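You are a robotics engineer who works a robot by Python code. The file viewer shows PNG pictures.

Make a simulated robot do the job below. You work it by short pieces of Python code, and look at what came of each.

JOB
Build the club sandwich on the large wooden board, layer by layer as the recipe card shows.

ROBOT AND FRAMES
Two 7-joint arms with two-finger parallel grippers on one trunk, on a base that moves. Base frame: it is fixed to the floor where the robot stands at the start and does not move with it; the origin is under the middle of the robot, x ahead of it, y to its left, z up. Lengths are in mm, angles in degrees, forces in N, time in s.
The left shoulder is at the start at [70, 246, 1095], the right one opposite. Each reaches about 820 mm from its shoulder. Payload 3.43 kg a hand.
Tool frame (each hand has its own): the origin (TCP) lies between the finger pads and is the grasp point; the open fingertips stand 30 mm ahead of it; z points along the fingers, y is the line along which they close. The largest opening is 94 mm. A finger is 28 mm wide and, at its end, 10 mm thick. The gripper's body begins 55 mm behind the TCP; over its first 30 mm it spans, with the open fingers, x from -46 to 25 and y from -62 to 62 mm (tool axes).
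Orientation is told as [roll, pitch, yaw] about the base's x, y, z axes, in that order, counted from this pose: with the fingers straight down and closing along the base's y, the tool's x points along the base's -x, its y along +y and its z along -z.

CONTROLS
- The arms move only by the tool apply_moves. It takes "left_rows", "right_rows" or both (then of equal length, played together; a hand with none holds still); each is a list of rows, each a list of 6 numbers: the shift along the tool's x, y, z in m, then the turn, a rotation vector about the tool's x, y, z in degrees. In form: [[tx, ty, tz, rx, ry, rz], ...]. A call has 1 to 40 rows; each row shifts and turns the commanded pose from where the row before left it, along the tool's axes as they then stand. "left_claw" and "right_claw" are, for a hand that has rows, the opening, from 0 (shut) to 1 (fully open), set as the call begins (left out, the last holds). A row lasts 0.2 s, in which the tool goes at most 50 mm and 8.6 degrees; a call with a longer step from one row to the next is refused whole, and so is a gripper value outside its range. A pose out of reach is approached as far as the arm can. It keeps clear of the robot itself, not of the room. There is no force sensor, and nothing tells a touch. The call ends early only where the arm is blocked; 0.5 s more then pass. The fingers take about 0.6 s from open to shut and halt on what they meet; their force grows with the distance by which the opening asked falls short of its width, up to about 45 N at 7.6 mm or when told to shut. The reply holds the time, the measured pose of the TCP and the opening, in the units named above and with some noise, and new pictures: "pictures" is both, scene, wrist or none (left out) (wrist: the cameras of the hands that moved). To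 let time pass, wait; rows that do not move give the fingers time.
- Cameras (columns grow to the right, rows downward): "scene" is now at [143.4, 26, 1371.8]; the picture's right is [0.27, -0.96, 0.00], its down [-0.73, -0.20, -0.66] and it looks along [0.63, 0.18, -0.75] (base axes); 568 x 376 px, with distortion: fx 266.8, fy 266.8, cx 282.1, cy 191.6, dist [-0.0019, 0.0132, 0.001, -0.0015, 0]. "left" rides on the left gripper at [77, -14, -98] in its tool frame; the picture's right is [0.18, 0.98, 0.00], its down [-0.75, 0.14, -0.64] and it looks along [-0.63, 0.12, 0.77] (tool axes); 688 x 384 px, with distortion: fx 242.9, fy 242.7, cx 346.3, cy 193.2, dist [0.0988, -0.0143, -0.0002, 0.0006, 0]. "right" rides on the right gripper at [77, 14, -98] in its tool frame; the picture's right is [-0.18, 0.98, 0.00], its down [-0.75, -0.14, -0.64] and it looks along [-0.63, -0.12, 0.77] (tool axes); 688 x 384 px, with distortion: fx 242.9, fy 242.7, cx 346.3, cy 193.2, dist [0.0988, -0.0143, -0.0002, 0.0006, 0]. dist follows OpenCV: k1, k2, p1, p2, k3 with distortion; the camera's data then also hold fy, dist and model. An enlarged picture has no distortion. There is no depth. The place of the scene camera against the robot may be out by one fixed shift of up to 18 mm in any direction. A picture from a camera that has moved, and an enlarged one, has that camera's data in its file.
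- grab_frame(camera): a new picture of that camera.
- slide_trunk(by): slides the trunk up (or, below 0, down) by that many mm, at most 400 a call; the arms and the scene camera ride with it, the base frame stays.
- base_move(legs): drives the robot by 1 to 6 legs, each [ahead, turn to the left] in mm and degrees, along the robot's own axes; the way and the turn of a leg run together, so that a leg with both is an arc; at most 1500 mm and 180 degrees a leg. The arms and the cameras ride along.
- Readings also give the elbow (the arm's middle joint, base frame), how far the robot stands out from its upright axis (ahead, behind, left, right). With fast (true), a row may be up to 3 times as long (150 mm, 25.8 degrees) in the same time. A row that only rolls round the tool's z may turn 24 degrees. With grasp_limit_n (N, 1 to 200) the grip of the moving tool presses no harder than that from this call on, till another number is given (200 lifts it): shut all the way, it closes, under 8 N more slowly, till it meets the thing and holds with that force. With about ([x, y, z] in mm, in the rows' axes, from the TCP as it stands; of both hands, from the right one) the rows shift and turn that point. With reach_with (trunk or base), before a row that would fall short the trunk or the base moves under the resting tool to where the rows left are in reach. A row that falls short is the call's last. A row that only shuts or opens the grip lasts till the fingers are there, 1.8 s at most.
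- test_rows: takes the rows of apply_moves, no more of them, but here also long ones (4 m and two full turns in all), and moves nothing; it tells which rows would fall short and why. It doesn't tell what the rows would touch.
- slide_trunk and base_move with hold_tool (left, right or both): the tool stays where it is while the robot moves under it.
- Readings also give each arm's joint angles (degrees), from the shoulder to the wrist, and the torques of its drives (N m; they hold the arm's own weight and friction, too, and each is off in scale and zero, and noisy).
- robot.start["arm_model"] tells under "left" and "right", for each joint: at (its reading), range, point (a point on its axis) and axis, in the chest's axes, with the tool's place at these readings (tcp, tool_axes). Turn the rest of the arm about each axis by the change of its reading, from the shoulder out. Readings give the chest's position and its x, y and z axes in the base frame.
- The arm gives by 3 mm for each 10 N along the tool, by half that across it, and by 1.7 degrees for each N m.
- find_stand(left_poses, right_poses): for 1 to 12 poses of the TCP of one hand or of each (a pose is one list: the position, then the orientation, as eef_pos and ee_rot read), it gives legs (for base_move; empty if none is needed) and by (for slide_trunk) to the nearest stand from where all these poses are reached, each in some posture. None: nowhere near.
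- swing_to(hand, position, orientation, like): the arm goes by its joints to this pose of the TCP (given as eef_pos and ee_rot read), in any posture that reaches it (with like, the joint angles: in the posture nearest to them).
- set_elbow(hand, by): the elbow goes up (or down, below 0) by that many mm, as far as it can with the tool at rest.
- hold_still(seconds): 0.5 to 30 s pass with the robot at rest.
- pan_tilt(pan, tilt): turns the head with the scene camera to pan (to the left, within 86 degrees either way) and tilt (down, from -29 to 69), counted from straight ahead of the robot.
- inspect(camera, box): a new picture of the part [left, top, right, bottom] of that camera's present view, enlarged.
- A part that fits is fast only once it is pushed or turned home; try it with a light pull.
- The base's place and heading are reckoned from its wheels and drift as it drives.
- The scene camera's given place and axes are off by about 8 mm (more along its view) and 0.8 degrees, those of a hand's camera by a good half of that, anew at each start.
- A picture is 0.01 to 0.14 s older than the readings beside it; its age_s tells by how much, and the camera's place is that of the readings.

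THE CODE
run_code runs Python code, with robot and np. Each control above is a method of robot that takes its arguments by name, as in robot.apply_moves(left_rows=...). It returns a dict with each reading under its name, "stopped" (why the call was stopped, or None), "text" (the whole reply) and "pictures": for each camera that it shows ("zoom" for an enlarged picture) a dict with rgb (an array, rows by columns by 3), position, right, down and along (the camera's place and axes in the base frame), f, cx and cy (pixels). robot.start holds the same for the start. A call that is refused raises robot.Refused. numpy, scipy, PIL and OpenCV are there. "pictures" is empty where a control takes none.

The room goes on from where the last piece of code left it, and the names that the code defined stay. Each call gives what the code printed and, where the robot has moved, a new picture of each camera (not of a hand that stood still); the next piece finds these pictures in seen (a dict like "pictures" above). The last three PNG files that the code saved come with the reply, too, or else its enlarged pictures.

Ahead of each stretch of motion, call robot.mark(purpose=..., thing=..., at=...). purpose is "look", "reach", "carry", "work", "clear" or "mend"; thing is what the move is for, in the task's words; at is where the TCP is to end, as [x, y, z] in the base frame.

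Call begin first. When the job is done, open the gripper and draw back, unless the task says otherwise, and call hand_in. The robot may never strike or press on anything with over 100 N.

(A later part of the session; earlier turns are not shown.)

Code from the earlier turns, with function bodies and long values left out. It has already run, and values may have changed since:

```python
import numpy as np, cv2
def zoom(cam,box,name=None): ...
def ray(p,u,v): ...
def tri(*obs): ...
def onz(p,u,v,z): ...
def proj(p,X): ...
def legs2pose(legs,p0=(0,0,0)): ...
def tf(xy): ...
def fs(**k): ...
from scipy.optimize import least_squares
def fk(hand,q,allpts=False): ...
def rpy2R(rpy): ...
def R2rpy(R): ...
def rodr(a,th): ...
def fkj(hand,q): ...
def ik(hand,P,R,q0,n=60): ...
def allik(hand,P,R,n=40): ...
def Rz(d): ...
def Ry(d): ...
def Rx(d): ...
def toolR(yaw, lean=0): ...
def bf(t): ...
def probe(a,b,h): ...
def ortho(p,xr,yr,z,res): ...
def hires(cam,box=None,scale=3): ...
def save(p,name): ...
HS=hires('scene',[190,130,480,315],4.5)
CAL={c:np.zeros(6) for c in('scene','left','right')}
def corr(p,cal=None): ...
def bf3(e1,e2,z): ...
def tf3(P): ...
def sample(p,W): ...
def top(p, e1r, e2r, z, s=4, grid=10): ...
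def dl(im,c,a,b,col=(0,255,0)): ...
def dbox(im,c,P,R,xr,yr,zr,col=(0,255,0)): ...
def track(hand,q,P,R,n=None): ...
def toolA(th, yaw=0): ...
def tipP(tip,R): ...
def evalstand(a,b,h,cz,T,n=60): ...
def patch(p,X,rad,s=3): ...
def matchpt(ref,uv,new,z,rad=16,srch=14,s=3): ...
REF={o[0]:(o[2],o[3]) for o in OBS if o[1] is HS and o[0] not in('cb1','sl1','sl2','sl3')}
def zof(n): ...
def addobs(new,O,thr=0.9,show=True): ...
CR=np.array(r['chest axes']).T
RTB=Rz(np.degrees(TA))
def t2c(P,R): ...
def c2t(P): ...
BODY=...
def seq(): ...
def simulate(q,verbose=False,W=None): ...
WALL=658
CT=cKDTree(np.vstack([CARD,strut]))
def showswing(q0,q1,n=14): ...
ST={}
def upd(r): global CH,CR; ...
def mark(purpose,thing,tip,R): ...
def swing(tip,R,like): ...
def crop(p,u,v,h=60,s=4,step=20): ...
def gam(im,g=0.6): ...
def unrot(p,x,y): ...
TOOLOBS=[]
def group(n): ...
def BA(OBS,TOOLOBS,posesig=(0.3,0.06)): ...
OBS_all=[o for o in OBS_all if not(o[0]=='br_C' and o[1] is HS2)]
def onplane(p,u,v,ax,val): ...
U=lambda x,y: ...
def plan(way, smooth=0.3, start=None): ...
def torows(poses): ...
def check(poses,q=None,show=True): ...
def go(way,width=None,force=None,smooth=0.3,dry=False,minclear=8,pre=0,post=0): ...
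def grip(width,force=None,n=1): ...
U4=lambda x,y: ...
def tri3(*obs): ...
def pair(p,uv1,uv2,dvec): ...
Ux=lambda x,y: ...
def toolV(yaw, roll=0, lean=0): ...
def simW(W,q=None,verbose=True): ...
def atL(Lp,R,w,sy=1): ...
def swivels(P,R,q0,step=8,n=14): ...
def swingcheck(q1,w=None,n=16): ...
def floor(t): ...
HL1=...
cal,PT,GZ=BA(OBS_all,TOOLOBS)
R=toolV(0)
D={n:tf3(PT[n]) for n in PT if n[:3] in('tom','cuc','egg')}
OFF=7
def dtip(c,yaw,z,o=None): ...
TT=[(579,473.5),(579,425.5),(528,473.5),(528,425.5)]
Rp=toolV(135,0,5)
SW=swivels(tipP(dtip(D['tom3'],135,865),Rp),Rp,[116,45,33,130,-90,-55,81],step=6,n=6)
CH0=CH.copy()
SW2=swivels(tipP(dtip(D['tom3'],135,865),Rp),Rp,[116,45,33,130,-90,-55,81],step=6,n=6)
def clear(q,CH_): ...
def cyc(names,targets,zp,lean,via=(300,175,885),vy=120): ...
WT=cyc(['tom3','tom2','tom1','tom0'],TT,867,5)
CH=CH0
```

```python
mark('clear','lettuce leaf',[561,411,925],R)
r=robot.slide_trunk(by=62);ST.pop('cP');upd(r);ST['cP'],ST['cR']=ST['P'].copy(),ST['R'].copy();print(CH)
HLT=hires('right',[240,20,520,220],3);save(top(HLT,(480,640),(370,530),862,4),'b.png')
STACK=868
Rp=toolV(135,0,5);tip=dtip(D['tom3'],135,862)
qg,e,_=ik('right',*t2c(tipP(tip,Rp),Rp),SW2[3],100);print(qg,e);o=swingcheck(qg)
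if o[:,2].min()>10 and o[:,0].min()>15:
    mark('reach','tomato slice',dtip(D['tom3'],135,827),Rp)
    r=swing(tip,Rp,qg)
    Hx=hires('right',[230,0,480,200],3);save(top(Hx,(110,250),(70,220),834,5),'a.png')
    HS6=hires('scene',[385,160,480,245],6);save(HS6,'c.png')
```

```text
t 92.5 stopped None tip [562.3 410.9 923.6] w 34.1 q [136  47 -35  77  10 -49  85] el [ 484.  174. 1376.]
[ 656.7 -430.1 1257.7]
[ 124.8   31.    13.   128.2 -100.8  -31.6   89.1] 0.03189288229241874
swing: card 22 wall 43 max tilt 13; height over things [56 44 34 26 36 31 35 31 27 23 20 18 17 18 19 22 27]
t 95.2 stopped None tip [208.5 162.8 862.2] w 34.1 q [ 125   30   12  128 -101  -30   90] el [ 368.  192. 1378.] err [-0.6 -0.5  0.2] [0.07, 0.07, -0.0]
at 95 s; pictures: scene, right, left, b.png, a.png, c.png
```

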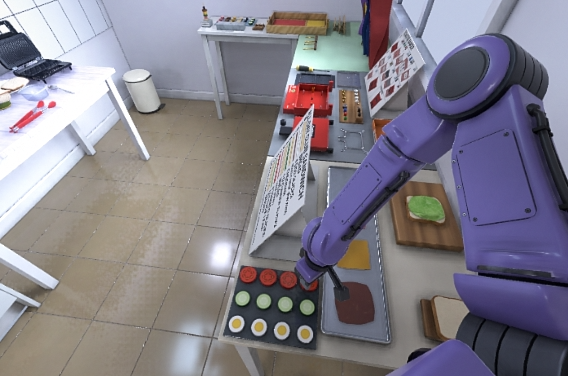

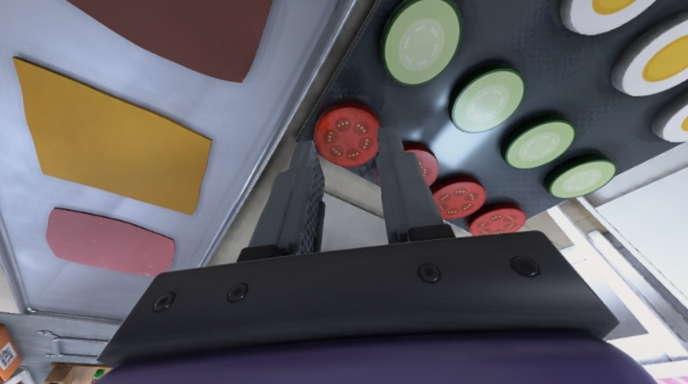

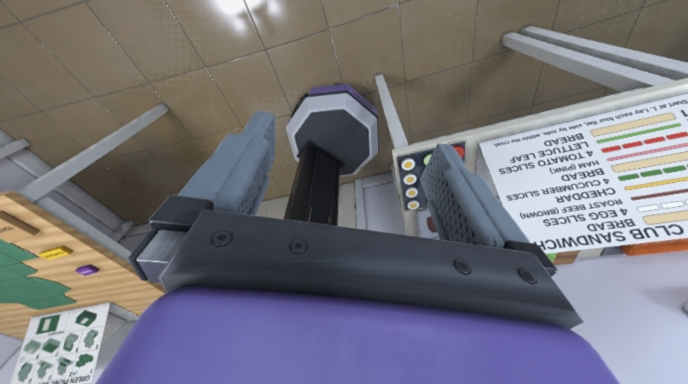

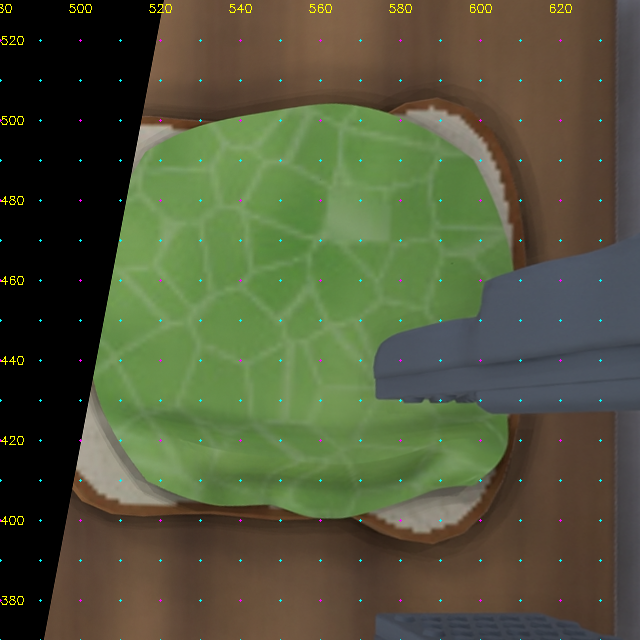

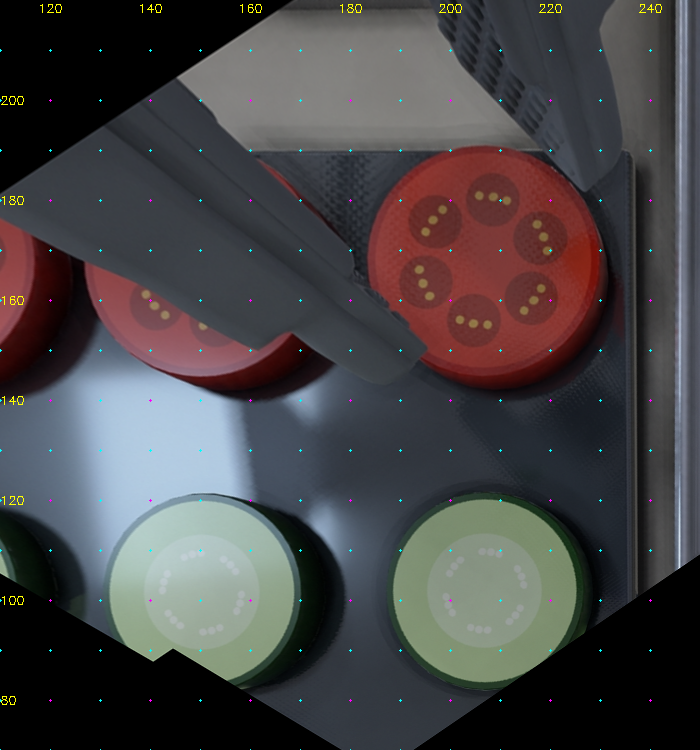

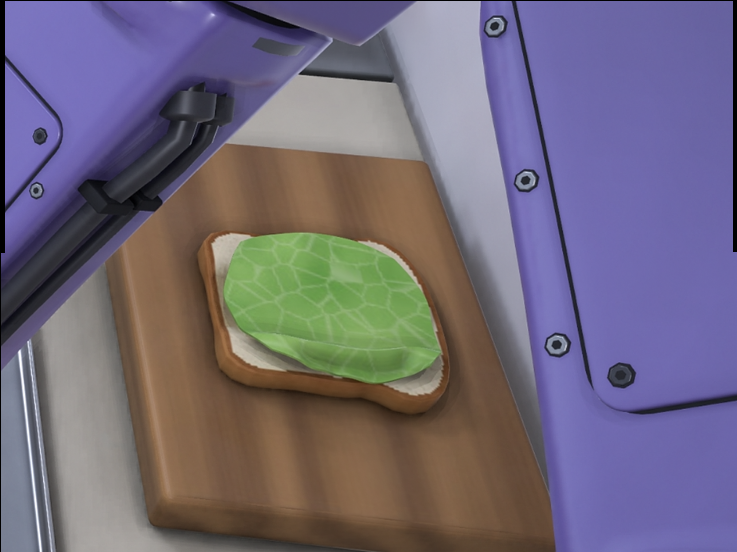

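```python
HT=hires('right',[0,0,688,240],2.2);HS7=hires('scene',[222,235,385,352],5)
def addobs2(new,O,thr=0.85):
    out=[]
    for n,uv in REF.items():
        if n=='sh_let': continue
        u,sc,d=matchpt(HS,uv,new,zof(n),rad=8 if n.startswith('sh_') else 14,srch=8)
        if sc>thr: O.append((n,new,*u));out.append(f'{n}:{sc:.2f}({d[0]:.1f},{d[1]:.1f})')
    print('obs:',' '.join(out))
addobs2(HT,OBS_all);addobs2(HS7,OBS_all);addobs2(HL1,OBS_all)
cal,PT,GZ=BA(OBS_all,TOOLOBS);CAL.update(cal)
D={n:tf3(PT[n]) for n in PT if n[:3] in('tom','cuc','egg')}
for n in sorted(D): print(n,D[n])
save(top(HT,(10,250),(10,220),GZ['tom'],4),'a.png')
```

```text
obs: cuc0:0.93(-1.5,-2.3) cuc1:0.92(-0.0,-1.6) cuc3:0.94(2.0,-0.7) sh_beef0:0.99(1.9,0.4) sh_ch3:0.88(1.9,0.6)
obs: egg0:0.99(-0.5,-0.3) egg1:0.99(-0.6,-0.1) egg2:1.00(-0.6,0.0) egg3:0.99(-0.7,0.2) cuc0:0.99(-0.5,-0.4) cuc1:0.98(-0.5,-0.2) cuc2:0.98(-0.7,-0.1) cuc3:0.97(-0.6,0.0) tom0:0.96(-0.9,-0.1) tom1:0.94(-0.9,0.1) tom2:0.89(-1.0,0.2) sh_beef1:0.99(-1.1,0.6) sh_beef2:0.96(-1.0,1.1) sh_beef3:0.98(-1.0,0.6) sh_ch2:0.94(-1.4,1.0) sh_ch1:0.98(-1.4,0.6)
obs: 
scene [-8.07, 2.85, 2.44, -0.1, -0.22, 0.23] +- [2.26, 1.85, 1.01, 0.16, 0.18, 0.1]
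left [-2.0, 3.72, 2.27, -0.76, -0.2, -0.62] +- [1.98, 3.01, 2.85, 0.24, 0.17, 0.22]
right [-1.94, 0.55, 5.2, 0.49, -0.3, -0.26] +- [0.3, 0.43, 0.47, 0.1, 0.1, 0.08]
odo [-0.4 -1.5 -0.2] finger [ 0.9 -0.3 -0. ] {'br_': 875.1, 'cuc': 832.5, 'egg': 833.1, 'sh_': 825.2, 'sl': 823.6, 'tom': 833.8} [0.9 0.8 1.4 1.3 1.6 1.2] rms 0.52 max 4.7
cuc0 [ 39.2 101.8 832.5]
cuc1 [ 95.1 102.5 832.5]
cuc2 [150.7 102.4 832.5]
cuc3 [206.9 103.  832.5]
egg0 [ 39.4  40.1 833.1]
egg1 [ 95.   40.3 833.1]
egg2 [150.7  40.6 833.1]
egg3 [206.8  41.  833.1]
tom0 [ 39.2 166.9 833.9]
tom1 [ 95.  167.4 833.8]
tom2 [150.6 168.1 833.8]
tom3 [206.6 167.7 833.8]
at 95 s; pictures: a.png
```

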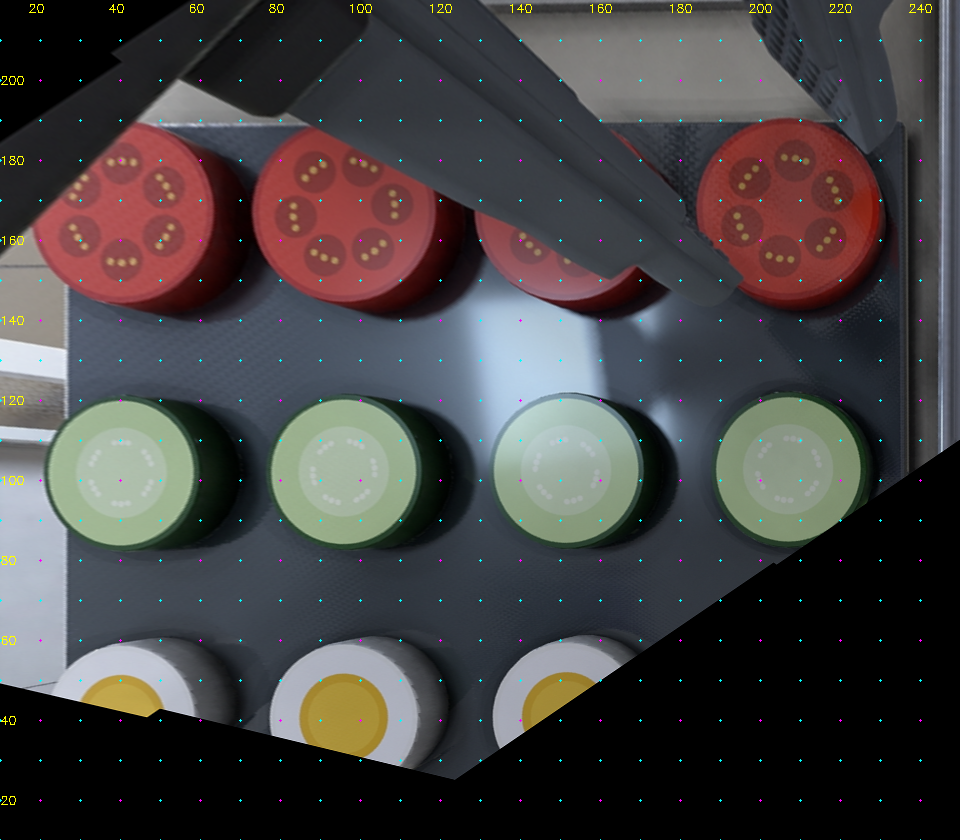

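```python
tip=dtip(D['tom3'],135,828)
r=go([(tip+[0,0,16],Rp,60),(tip,Rp,30)],width=55)
Hx=hires('right',[270,40,440,190],4);A1=np.rot90(Hx['rgb'],2).copy()
r=grip(41,force=4)
Hx=hires('right',[270,40,440,190],4);save(np.hstack([A1[:590],np.rot90(Hx['rgb'],2)[:590]]),'a.png')
```

```text
sim: 6 rows, card 40 wall 224 joint margin 16 err 0.0 lowest body 910 [ 117   31   14  124 -109  -31   95] el [ 366.  205. 1347.]
t 96.9 stopped None tip [212.1 160.9 833.5] w 55.1 q [ 118   30   14  125 -108  -32   95] el [ 360.  202. 1355.] err [ 0.3 -2.   5.5] [0.35, -0.63, -0.06]
t 98.2 stopped None tip [212.8 161.6 831.9] w 45.6 q [ 118   30   14  125 -108  -32   95] el [ 361.  204. 1349.] err [ 1.  -1.4  3.9] [0.49, -0.63, 0.03]
at 98 s; pictures: scene, right, a.png
```

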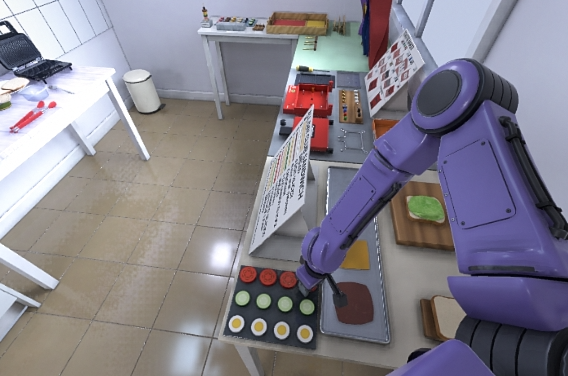

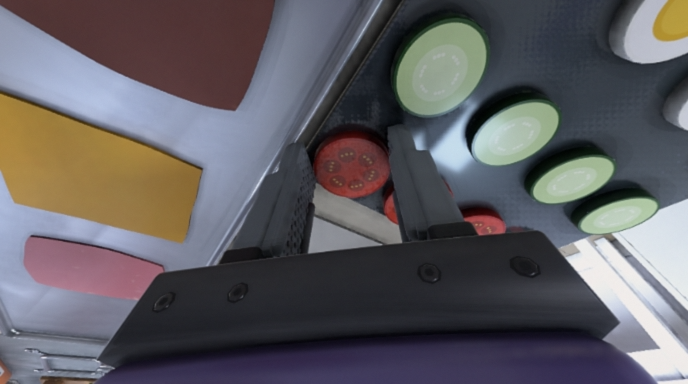

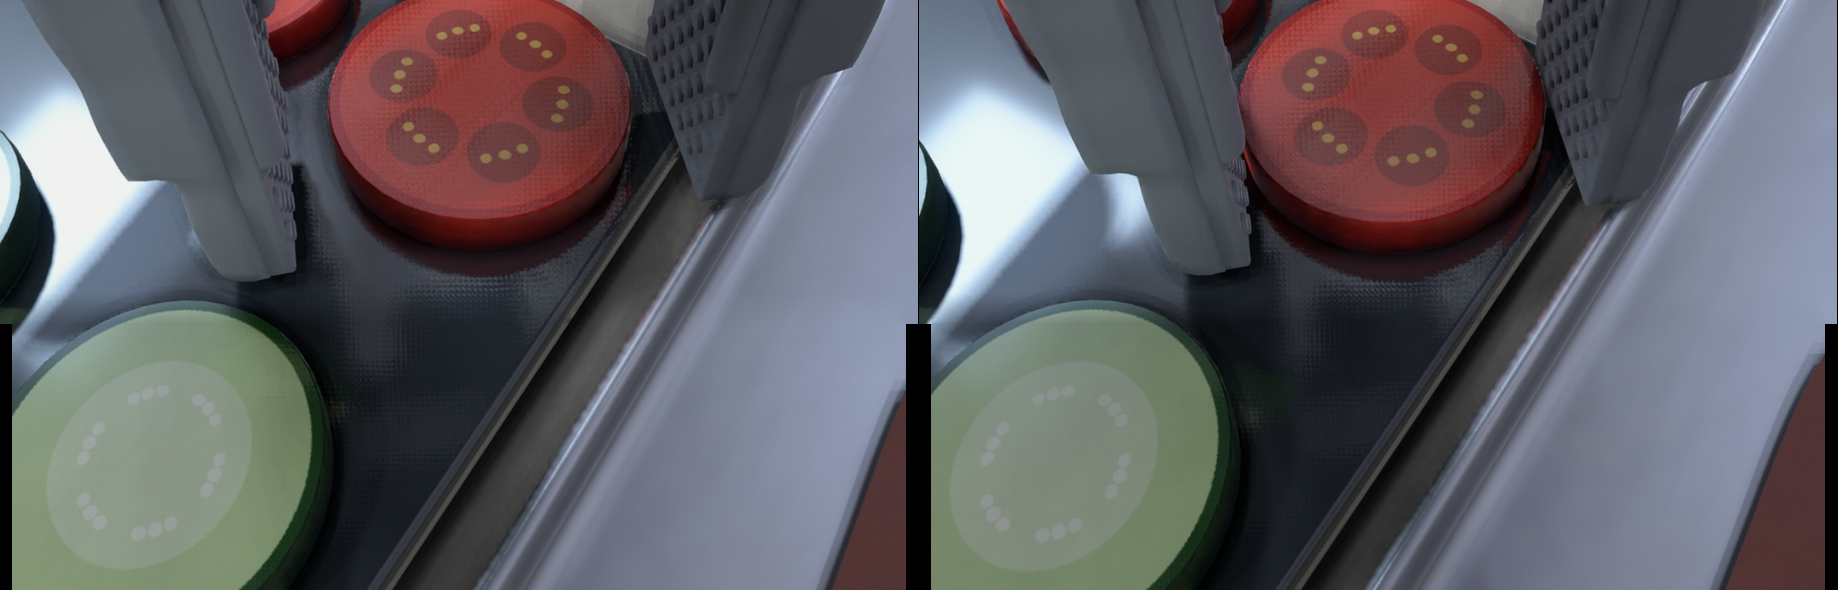

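```python
tip=dtip(D['tom3'],135,828,-2)
mark('mend','tomato slice',tip,Rp)
r=go([(dtip(D['tom3'],135,835),Rp,25),(tip+[0,0,7],Rp,25),(tip,Rp,20)],width=51,smooth=0.2)
Hx=hires('right',[270,40,440,190],4);A1=np.rot90(Hx['rgb'],2).copy()
if abs(ST['P'][2]-ST['cP'][2])<2.2: r=grip(41,force=4)
Hx=hires('right',[270,40,440,190],4);save(np.hstack([A1[:590],np.rot90(Hx['rgb'],2)[:590]]),'a.png')
```

```text
sim: 6 rows, card 40 wall 225 joint margin 19 err 0.0 lowest body 910 [ 117   29   15  122 -106  -30   92] el [ 359.  202. 1349.]
t 99.8 stopped None tip [204.6 169.9 826.9] w 50.4 q [ 117   30   14  122 -106  -30   92] el [ 359.  204. 1348.] err [-0.5  0.8 -1.1] [-0.07, 0.07, 0.11]
t 100.5 stopped None tip [204.4 169.9 826.7] w 45.4 q [ 117   29   14  122 -106  -30   92] el [ 356.  203. 1348.] err [-0.7  0.8 -1.3] [-0.07, 0.07, 0.11]
at 101 s; pictures: scene, right, a.png
```

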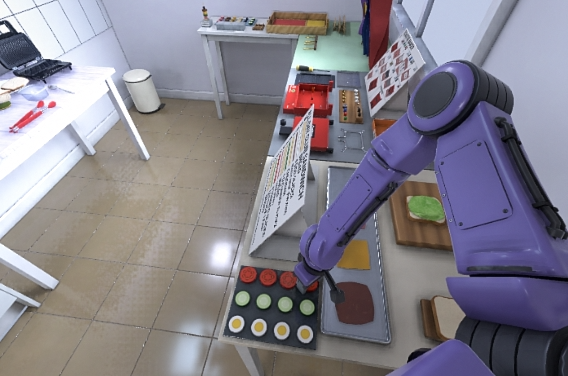

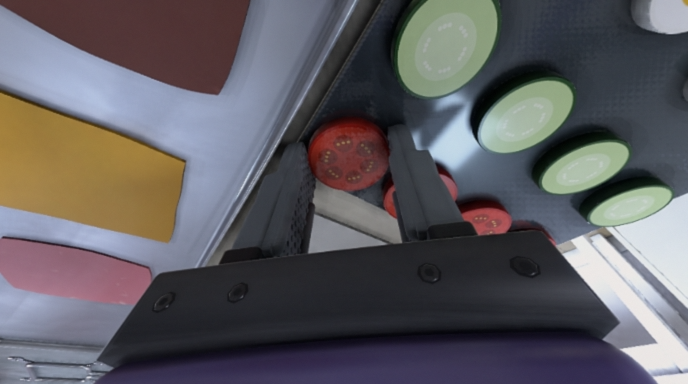

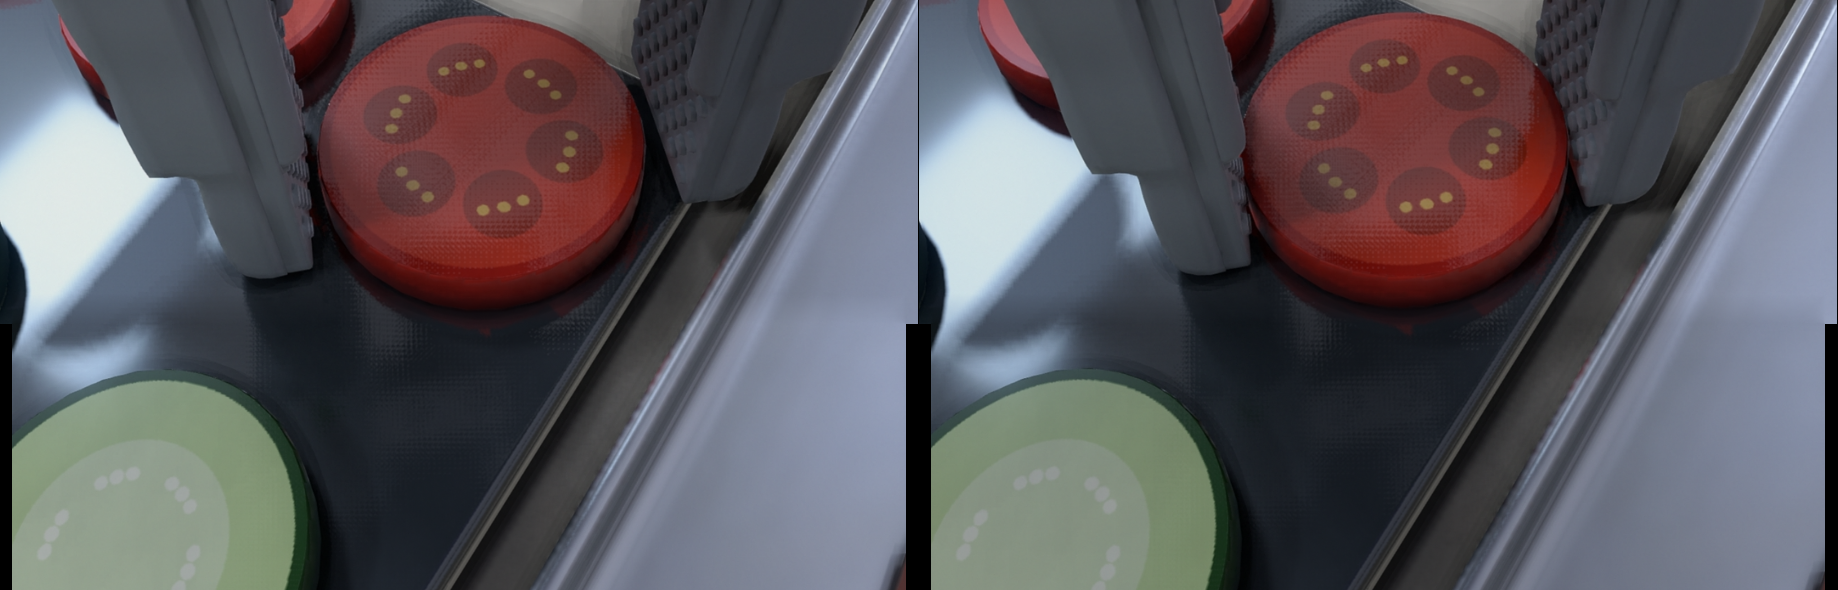

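```python
def disc_center(p,guess,z,kind,s=6):
    rad={'tom':20,'cuc':24,'egg':16}[kind]
    im=top(p,(guess[0]-rad,guess[0]+rad),(guess[1]-rad,guess[1]+rad),z,s,0).astype(float);R_,G_,B_=im[...,0],im[...,1],im[...,2]
    yy,xx=np.mgrid[:im.shape[0],:im.shape[1]];inside=np.hypot(xx-rad*s,yy-rad*s)<rad*s
    if kind=='tom':
        m=((G_>0.62*R_)&(B_<0.72*G_)&(R_>60)&inside).astype('u1');n,lab,st,cen=cv2.connectedComponentsWithStats(m)
        pts=np.array([cen[i] for i in range(1,n) if 0.6*s*s<st[i,4]<6*s*s])
    else:
        m=((G_>1.08*B_)&(G_>R_)&(R_>0.72*G_)&(G_>0.6*np.percentile(G_,80))) if kind=='cuc' else ((R_>1.5*B_)&(G_>1.25*B_)&(R_>70))
        m=cv2.morphologyEx((m&inside).astype('u1'),cv2.MORPH_OPEN,np.ones((5,5)))
        cs=cv2.findContours(m,cv2.RETR_EXTERNAL,cv2.CHAIN_APPROX_NONE)[0];pts=max(cs,key=cv2.contourArea)[:,0].astype(float)
    r0={'tom':12.3,'cuc':17.7,'egg':10.8}[kind]*s
    f=least_squares(lambda c:np.hypot(*(pts-c[:2]).T)-c[2],[*pts.mean(0),r0],loss='cauchy',f_scale=2 if kind=='tom' else 1.5)
    c=f.x;return np.array([guess[0]-rad+c[0]/s,guess[1]+rad-c[1]/s,z]),round(c[2]/s,2),len(pts)
def inhand(kind,z,guess):
    H=hires('right',[295,85,405,200],5);c,rr,n=disc_center(H,guess,z,kind)
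    ST['hold']=ST['R'].T@(c-ST['P']);print('disc',c,'r',rr,'n',n,'in tool',ST['hold']);return H
H=inhand('tom',833.8,D['tom3'])
save(np.hstack([top(HLT,(480,640),(370,530),861,4),top(HS6,(480,640),(370,530),861,4)]),'a.png')
```

```text
disc [205.9 170.1 833.8] r 12.86 n 16 in tool [ 0.3 -1.2 22.9]
at 101 s; pictures: a.png
```

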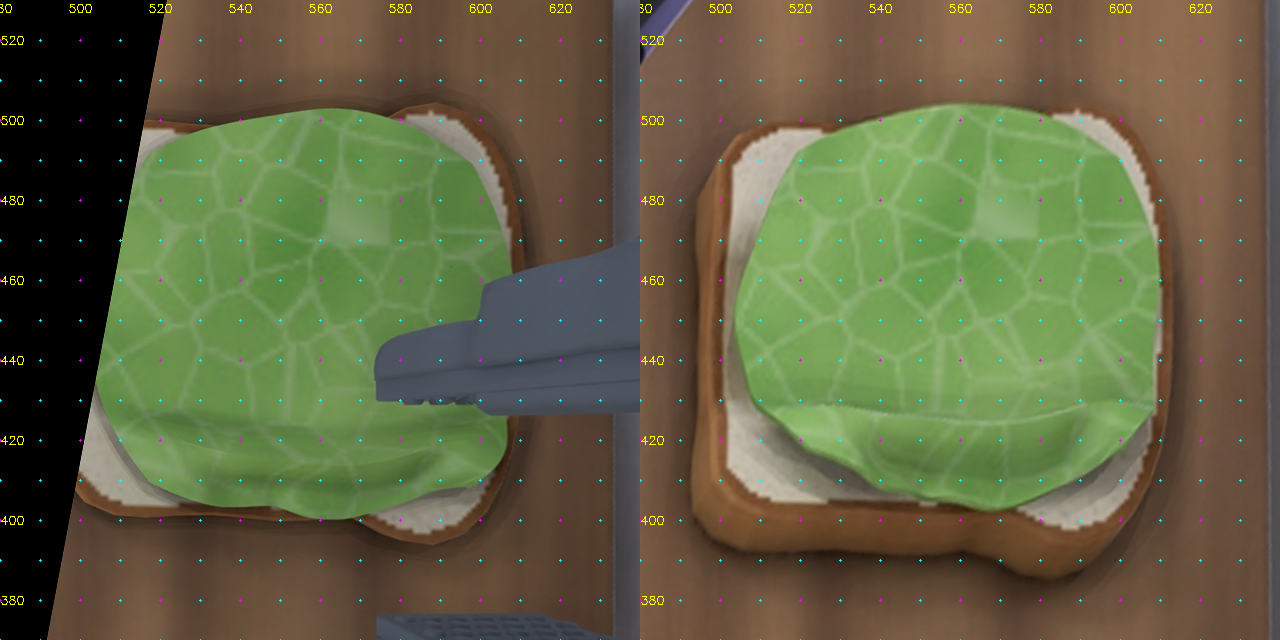

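```python
Rq=toolV(45,0,5)
def fordisc(c,R): # tip position that puts the held slice's top centre at c
    h=ST['hold'].copy();h[1]=0
    return np.array(c,float)-R@h+30*R[:,2]
TT=[(579.5,474.2),(579.5,426.8),(528.5,474.2),(528.5,426.8)]
def carry(t,ztop,lean,thing,via=(300,178,885),out=None,dry=False,hov=18,**k):
    Rp,Rq,Rv=ST['cR'],toolV(45,0,lean),toolV(120,0,lean)
    mark('carry',thing,fordisc([*t,ztop],Rq),Rq)
    t0=ST['cP']+30*Rp[:,2];h=fordisc([*t,ztop+hov],Rq)
    way=[(t0+[0,0,30],Rp,90)]+([(t0+out,Rp,150)] if out is not None else [])+[(via,Rv,190),(h+[-25,-25,22],Rq,190,41),(h,Rq,90)]
    return go(way,smooth=0.45,dry=dry,**k)
r=carry(TT[0],872.5,5,'tomato slice')
Hx=hires('right',[220,0,500,220],3);save(np.rot90(Hx['rgb'],2).copy(),'a.png');save(top(Hx,(480,640),(370,530),861,4),'b.png')
```

```text
sim: 19 rows, card 38 wall 15 joint margin 10 err 0.2 lowest body 915 [116  67   6  54 -27 -59  61] el [ 536.  179. 1282.]
t 104.7 stopped None tip [582.5 474.6 883.4] w 45.7 q [116  67   6  54 -27 -59  61] el [ 537.  177. 1281.] err [ 2.4 -0.4  0. ] [0.14, 0.14, -0.08]
at 105 s; pictures: scene, right, a.png, b.png
```

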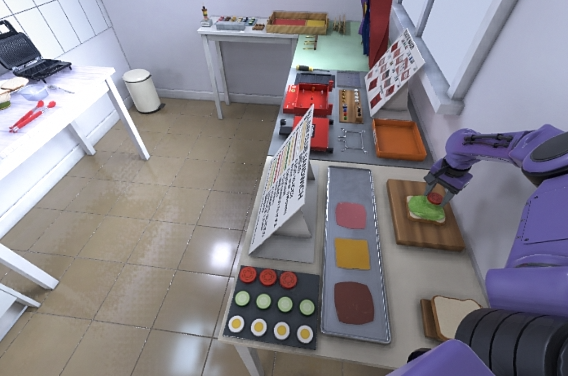

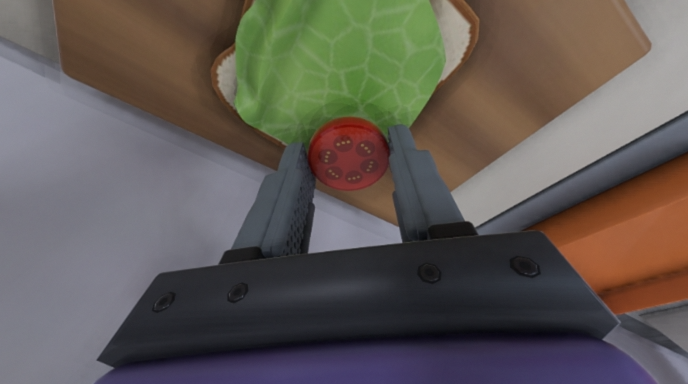

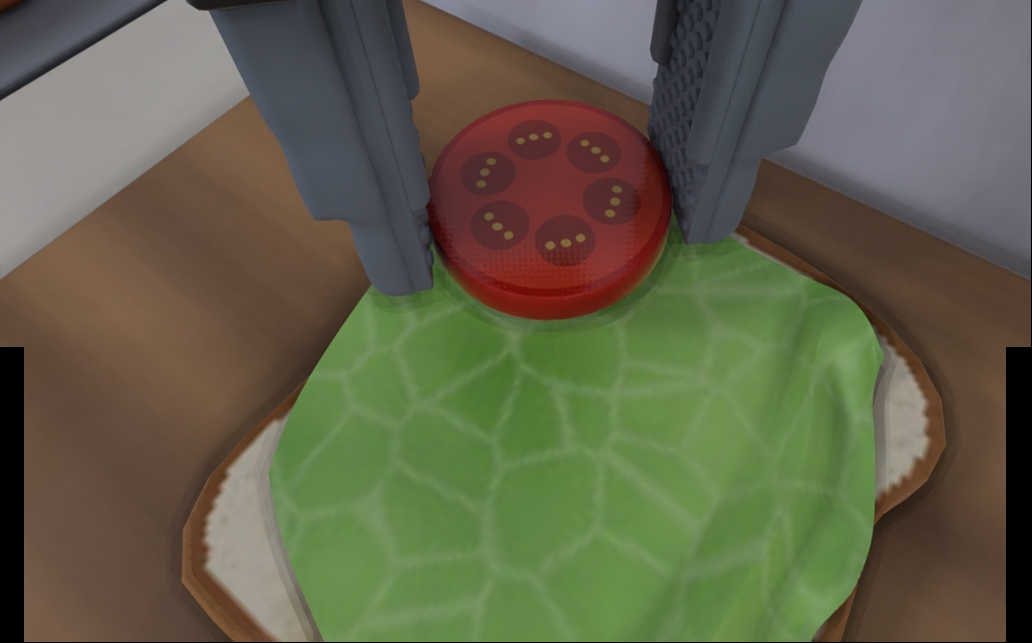

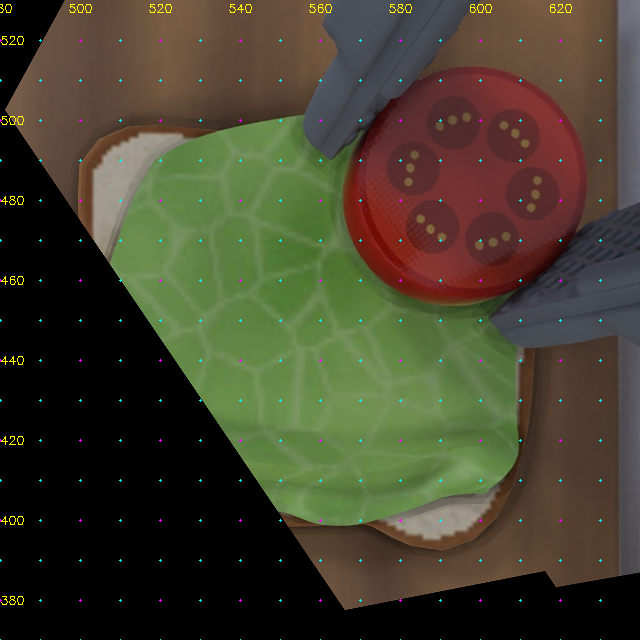

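```python
def lower(t,ztop,comp=0.5,v=25):
    R=ST['cR'];e=(ST['P']-ST['cP'])*[1,1,0];tip=fordisc([*t,ztop],R)-comp*e
    r=go([(tip+[0,0,8],R,45),(tip,R,v)],smooth=0.25)
    h=ST['hold'].copy();h[1]=0;print('slice top centre at',ST['P']+ST['R']@h);return r
r=lower((579.5,473.5),871.5)
Hx=hires('right',[260,30,460,200],4);save(np.rot90(Hx['rgb'],2).copy(),'a.png')
```

```text
sim: 5 rows, card 291 wall 16 joint margin 50 err 0.0 lowest body 947 [109  66  10  52 -24 -57  59] el [ 528.  184. 1269.]
t 106.1 stopped None tip [577.9 473.9 864.7] w 45.7 q [110  66   9  52 -24 -56  59] el [ 528.  183. 1269.] err [-1.  -0.5  0.3] [0.21, 0.07, -0.08]
slice top centre at [577.3 473.3 871.8]
at 106 s; pictures: scene, right, a.png
```

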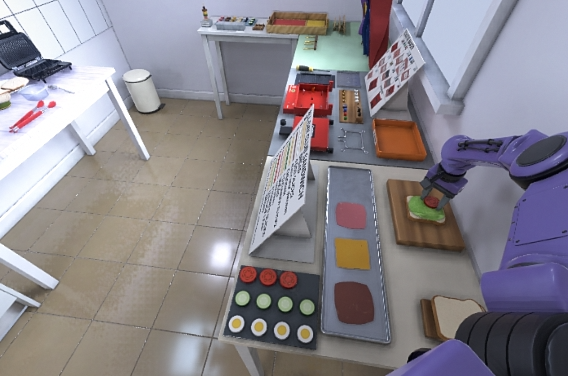

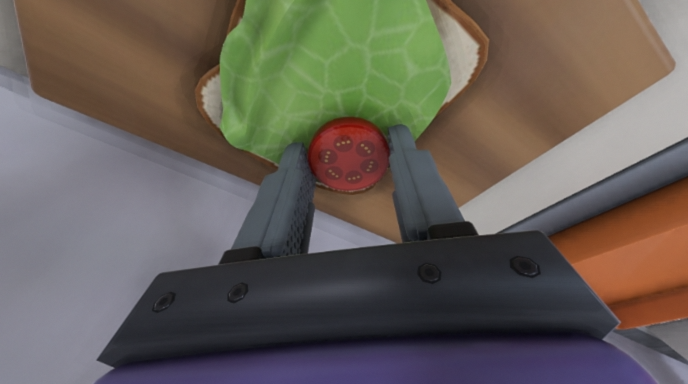

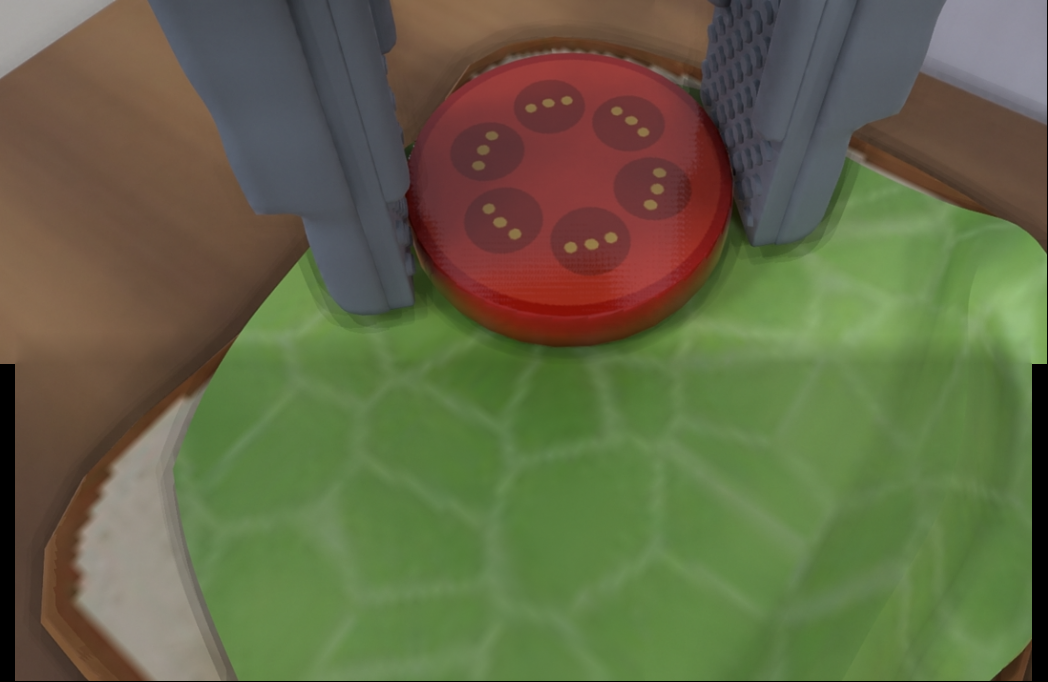

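```python
def toslate(n,lean,w,thing,o=None,via=(300,178,885),inn=None,dry=False,zh=852,**k):
    Rp,Rq,Rv=toolV(135,0,lean),ST['cR'],toolV(120,0,lean)
    t0=ST['cP']+30*Rq[:,2];h=dtip(D[n],135,zh,o)
    mark('clear',thing,t0+[0,0,30],Rq)
    if not dry: grip(w)
    mark('reach',thing,dtip(D[n],135,828,o),Rp)
    way=[(t0+[0,0,26],Rq,80),(t0+[-25,-25,42],Rq,150),(via,Rv,190,41)]+([(h+inn,Rp,170)] if inn is not None else [])+[(h+[3,-3,14],Rp,150),(h,Rp,70)]
    return go(way,smooth=0.45,dry=dry,**k)
def look_slate(n,kind):
    H=hires('right',[270,50,440,195],4);c,rr,k=disc_center(H,D[n],GZ[kind],kind);print(n,'seen',c,rr,k,'was',D[n]);return H,c
def look_board(z,name='b.png'):
    Hs=hires('scene',[395,180,460,235],6);im=top(Hs,(480,640),(370,530),z,4);save(im,name);return Hs
r=toslate('tom2',5,53,'tomato slice',inn=[25,-15,18])
H,c=look_slate('tom2','tom');save(np.rot90(H['rgb'],2).copy(),'a.png');Hs=look_board(872)
```

```text
t 106.8 stopped None tip [579.8 474.5 864.7] w 52.6 q [109  66   9  52 -24 -56  58] el [ 528.  183. 1269.] err [0.9 0.1 0.3] [0.21, 0.07, -0.08]
sim: 21 rows, card 27 wall 17 joint margin 9 err 0.1 lowest body 934 [119  22  20 120 -91 -31  88] el [ 324.  190. 1366.]
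t 111.3 stopped None tip [156.1 163.9 850.3] w 52.5 q [121  17  17 120 -91 -25  87] el [ 305.  181. 1376.] err [ 0.6  0.9 -1.7] [-0.28, -0.0, -0.18]
tom2 seen [150.4 169.7 833.8] 12.77 18 was [150.6 168.1 833.8]
at 111 s; pictures: scene, right, a.png, b.png
```

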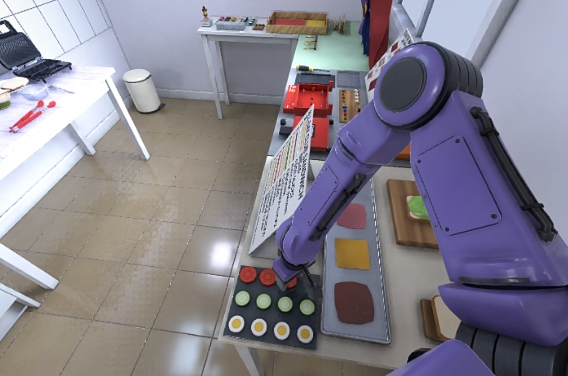

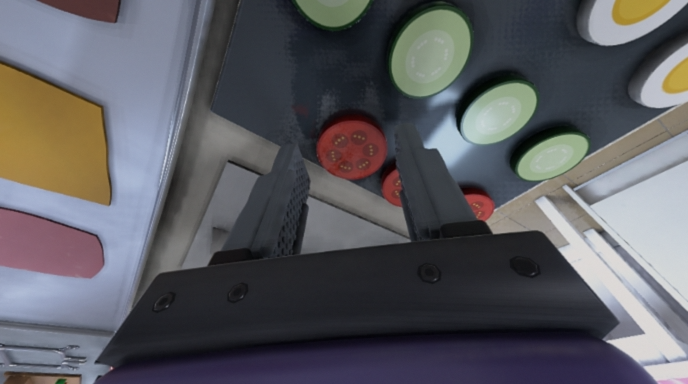

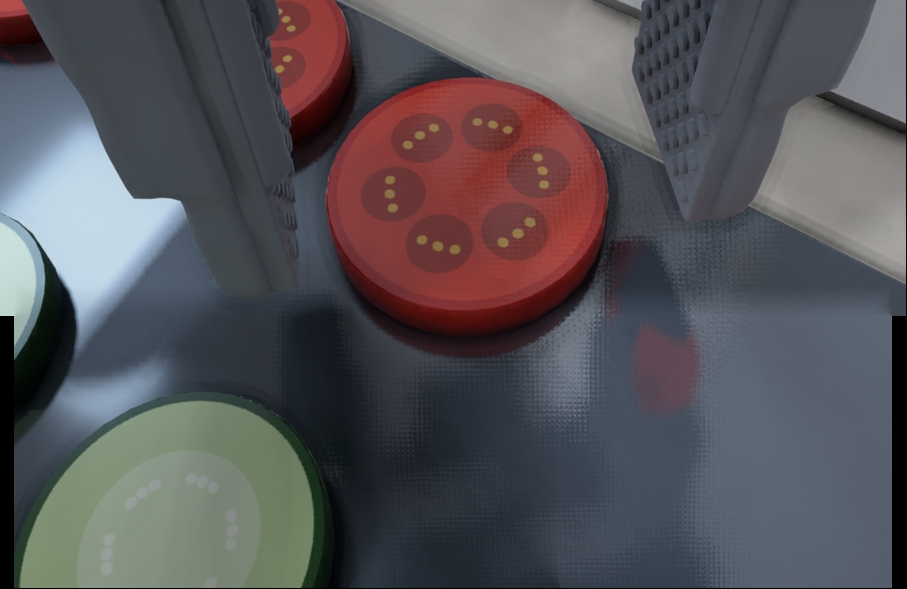

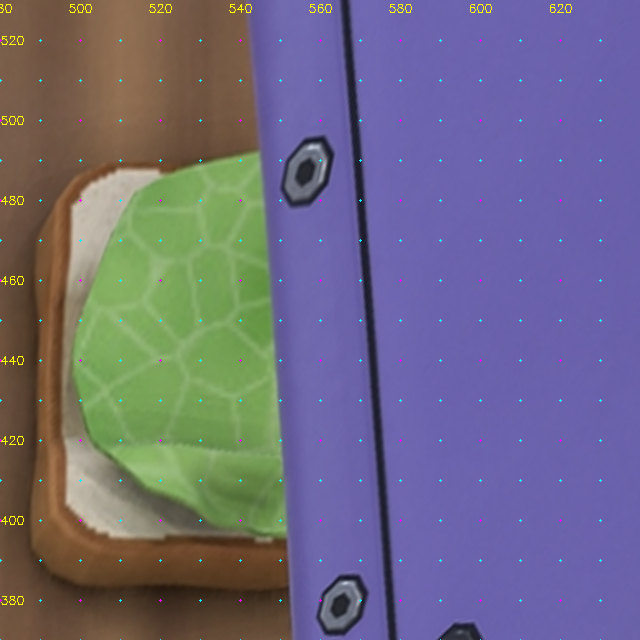

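```python
def pick(n,kind,c,o,dia,z=828,force=4):
    R=ST['cR'];c=c+1.2*R[:,1];tip=dtip(c,135,z,o)
    r=go([(tip+[0,0,8],R,50),(tip,R,28)],smooth=0.25)
    if r is None or ST['P'][2]-ST['cP'][2]>2.3: print('HIGH - not closing');return False
    grip(dia-4.5,force=force)
    H=inhand(kind,GZ[kind],c);save(np.rot90(H['rgb'],2).copy(),'c.png')
    return abs(ST['w']-dia)<2.5
if pick('tom2','tom',c,7,45.5):
    r=carry((579,426.3),872,5,'tomato slice',out=[25,-15,42],hov=22)
    Hx=hires('right',[220,0,500,220],3);save(np.rot90(Hx['rgb'],2).copy(),'a.png');save(top(Hx,(480,640),(370,530),871,4),'b.png')
```

```text
sim: 5 rows, card 27 wall 257 joint margin 24 err 0.0 lowest body 910 [116  16  17 117 -96 -25  92] el [ 294.  185. 1356.]
t 112.6 stopped None tip [154.4 164.  826.2] w 52.5 q [116  16  17 117 -96 -24  91] el [ 297.  185. 1356.] err [-0.1  0.2 -1.8] [-0.28, -0.0, -0.18]
t 113.8 stopped None tip [154.6 164.  826.3] w 45.4 q [116  16  17 117 -97 -25  92] el [ 291.  184. 1355.] err [ 0.1 -0.  -1.7] [0.21, 0.21, 0.2]
disc [150.  169.6 833.8] r 12.73 n 18 in tool [-7.8 -0.7 23.2]
sim: 20 rows, card 27 wall 21 joint margin 9 err 0.3 lowest body 915 [145  67 -21  76 -37 -50  67] el [ 563.  153. 1325.]
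t 118.2 stopped None tip [575.5 421.5 885.6] w 45.4 q [144  67 -22  75 -36 -49  66] el [ 562.  156. 1327.] err [ 1.6  0.3 -0.9] [0.0, -0.0, -0.1]
at 118 s; pictures: scene, right, c.png, a.png, b.png
```

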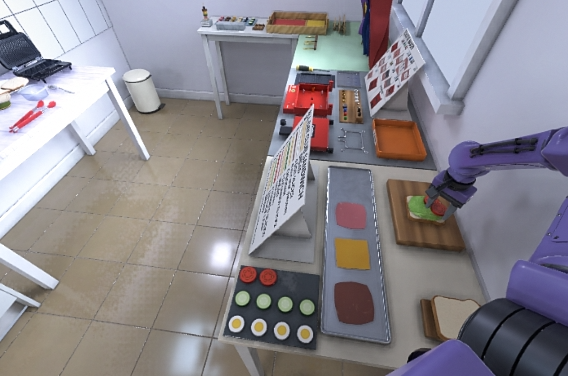

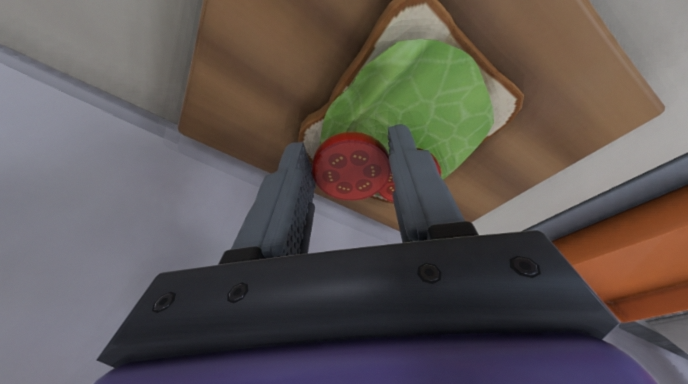

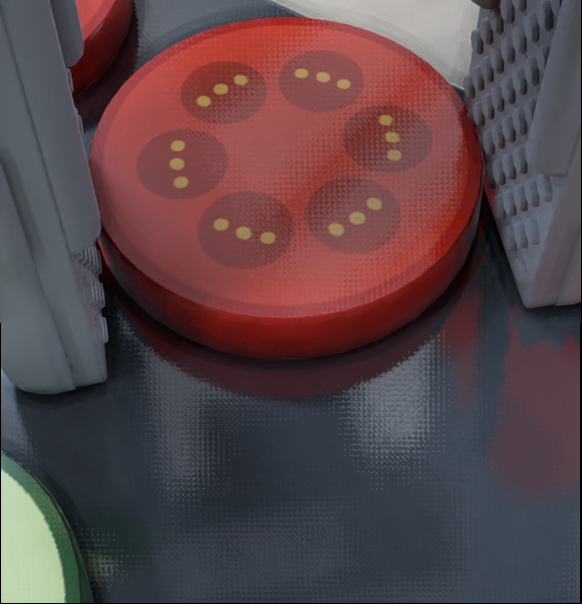

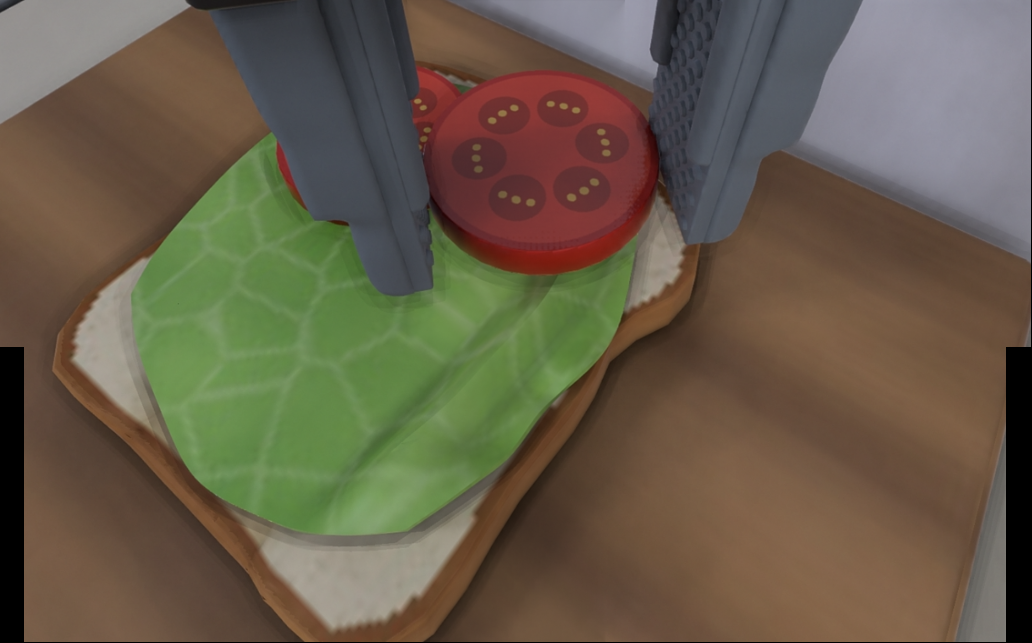

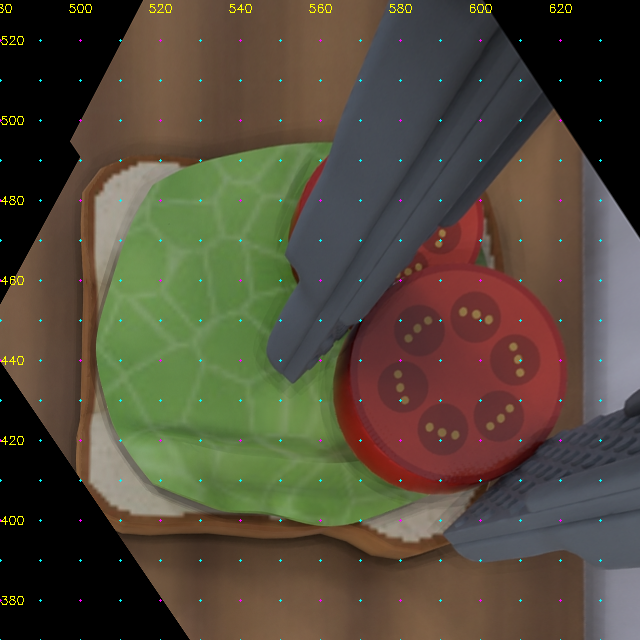

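```python
r=lower((578.5,426.2),871.5,comp=0,v=18)
Hx=hires('right',[260,30,470,210],4);save(np.rot90(Hx['rgb'],2).copy(),'a.png');save(top(Hx,(480,640),(370,530),871,4),'b.png')
Hs=hires('scene',[400,185,455,230],6);save(cv2.resize(Hs['rgb'],None,fx=2,fy=2,interpolation=cv2.INTER_CUBIC),'c.png')
```

```text
sim: 6 rows, card 285 wall 22 joint margin 27 err 0.1 lowest body 947 [137  68 -15  73 -37 -47  66] el [ 559.  161. 1311.]
t 119.6 stopped None tip [574.4 420.5 865.8] w 45.4 q [137  68 -16  73 -37 -47  66] el [ 559.  159. 1310.] err [ 1.  -0.8  1.8] [0.14, -0.0, -0.09]
slice top centre at [579.5 425.5 873.3]
at 120 s; pictures: scene, right, a.png, b.png, c.png
```

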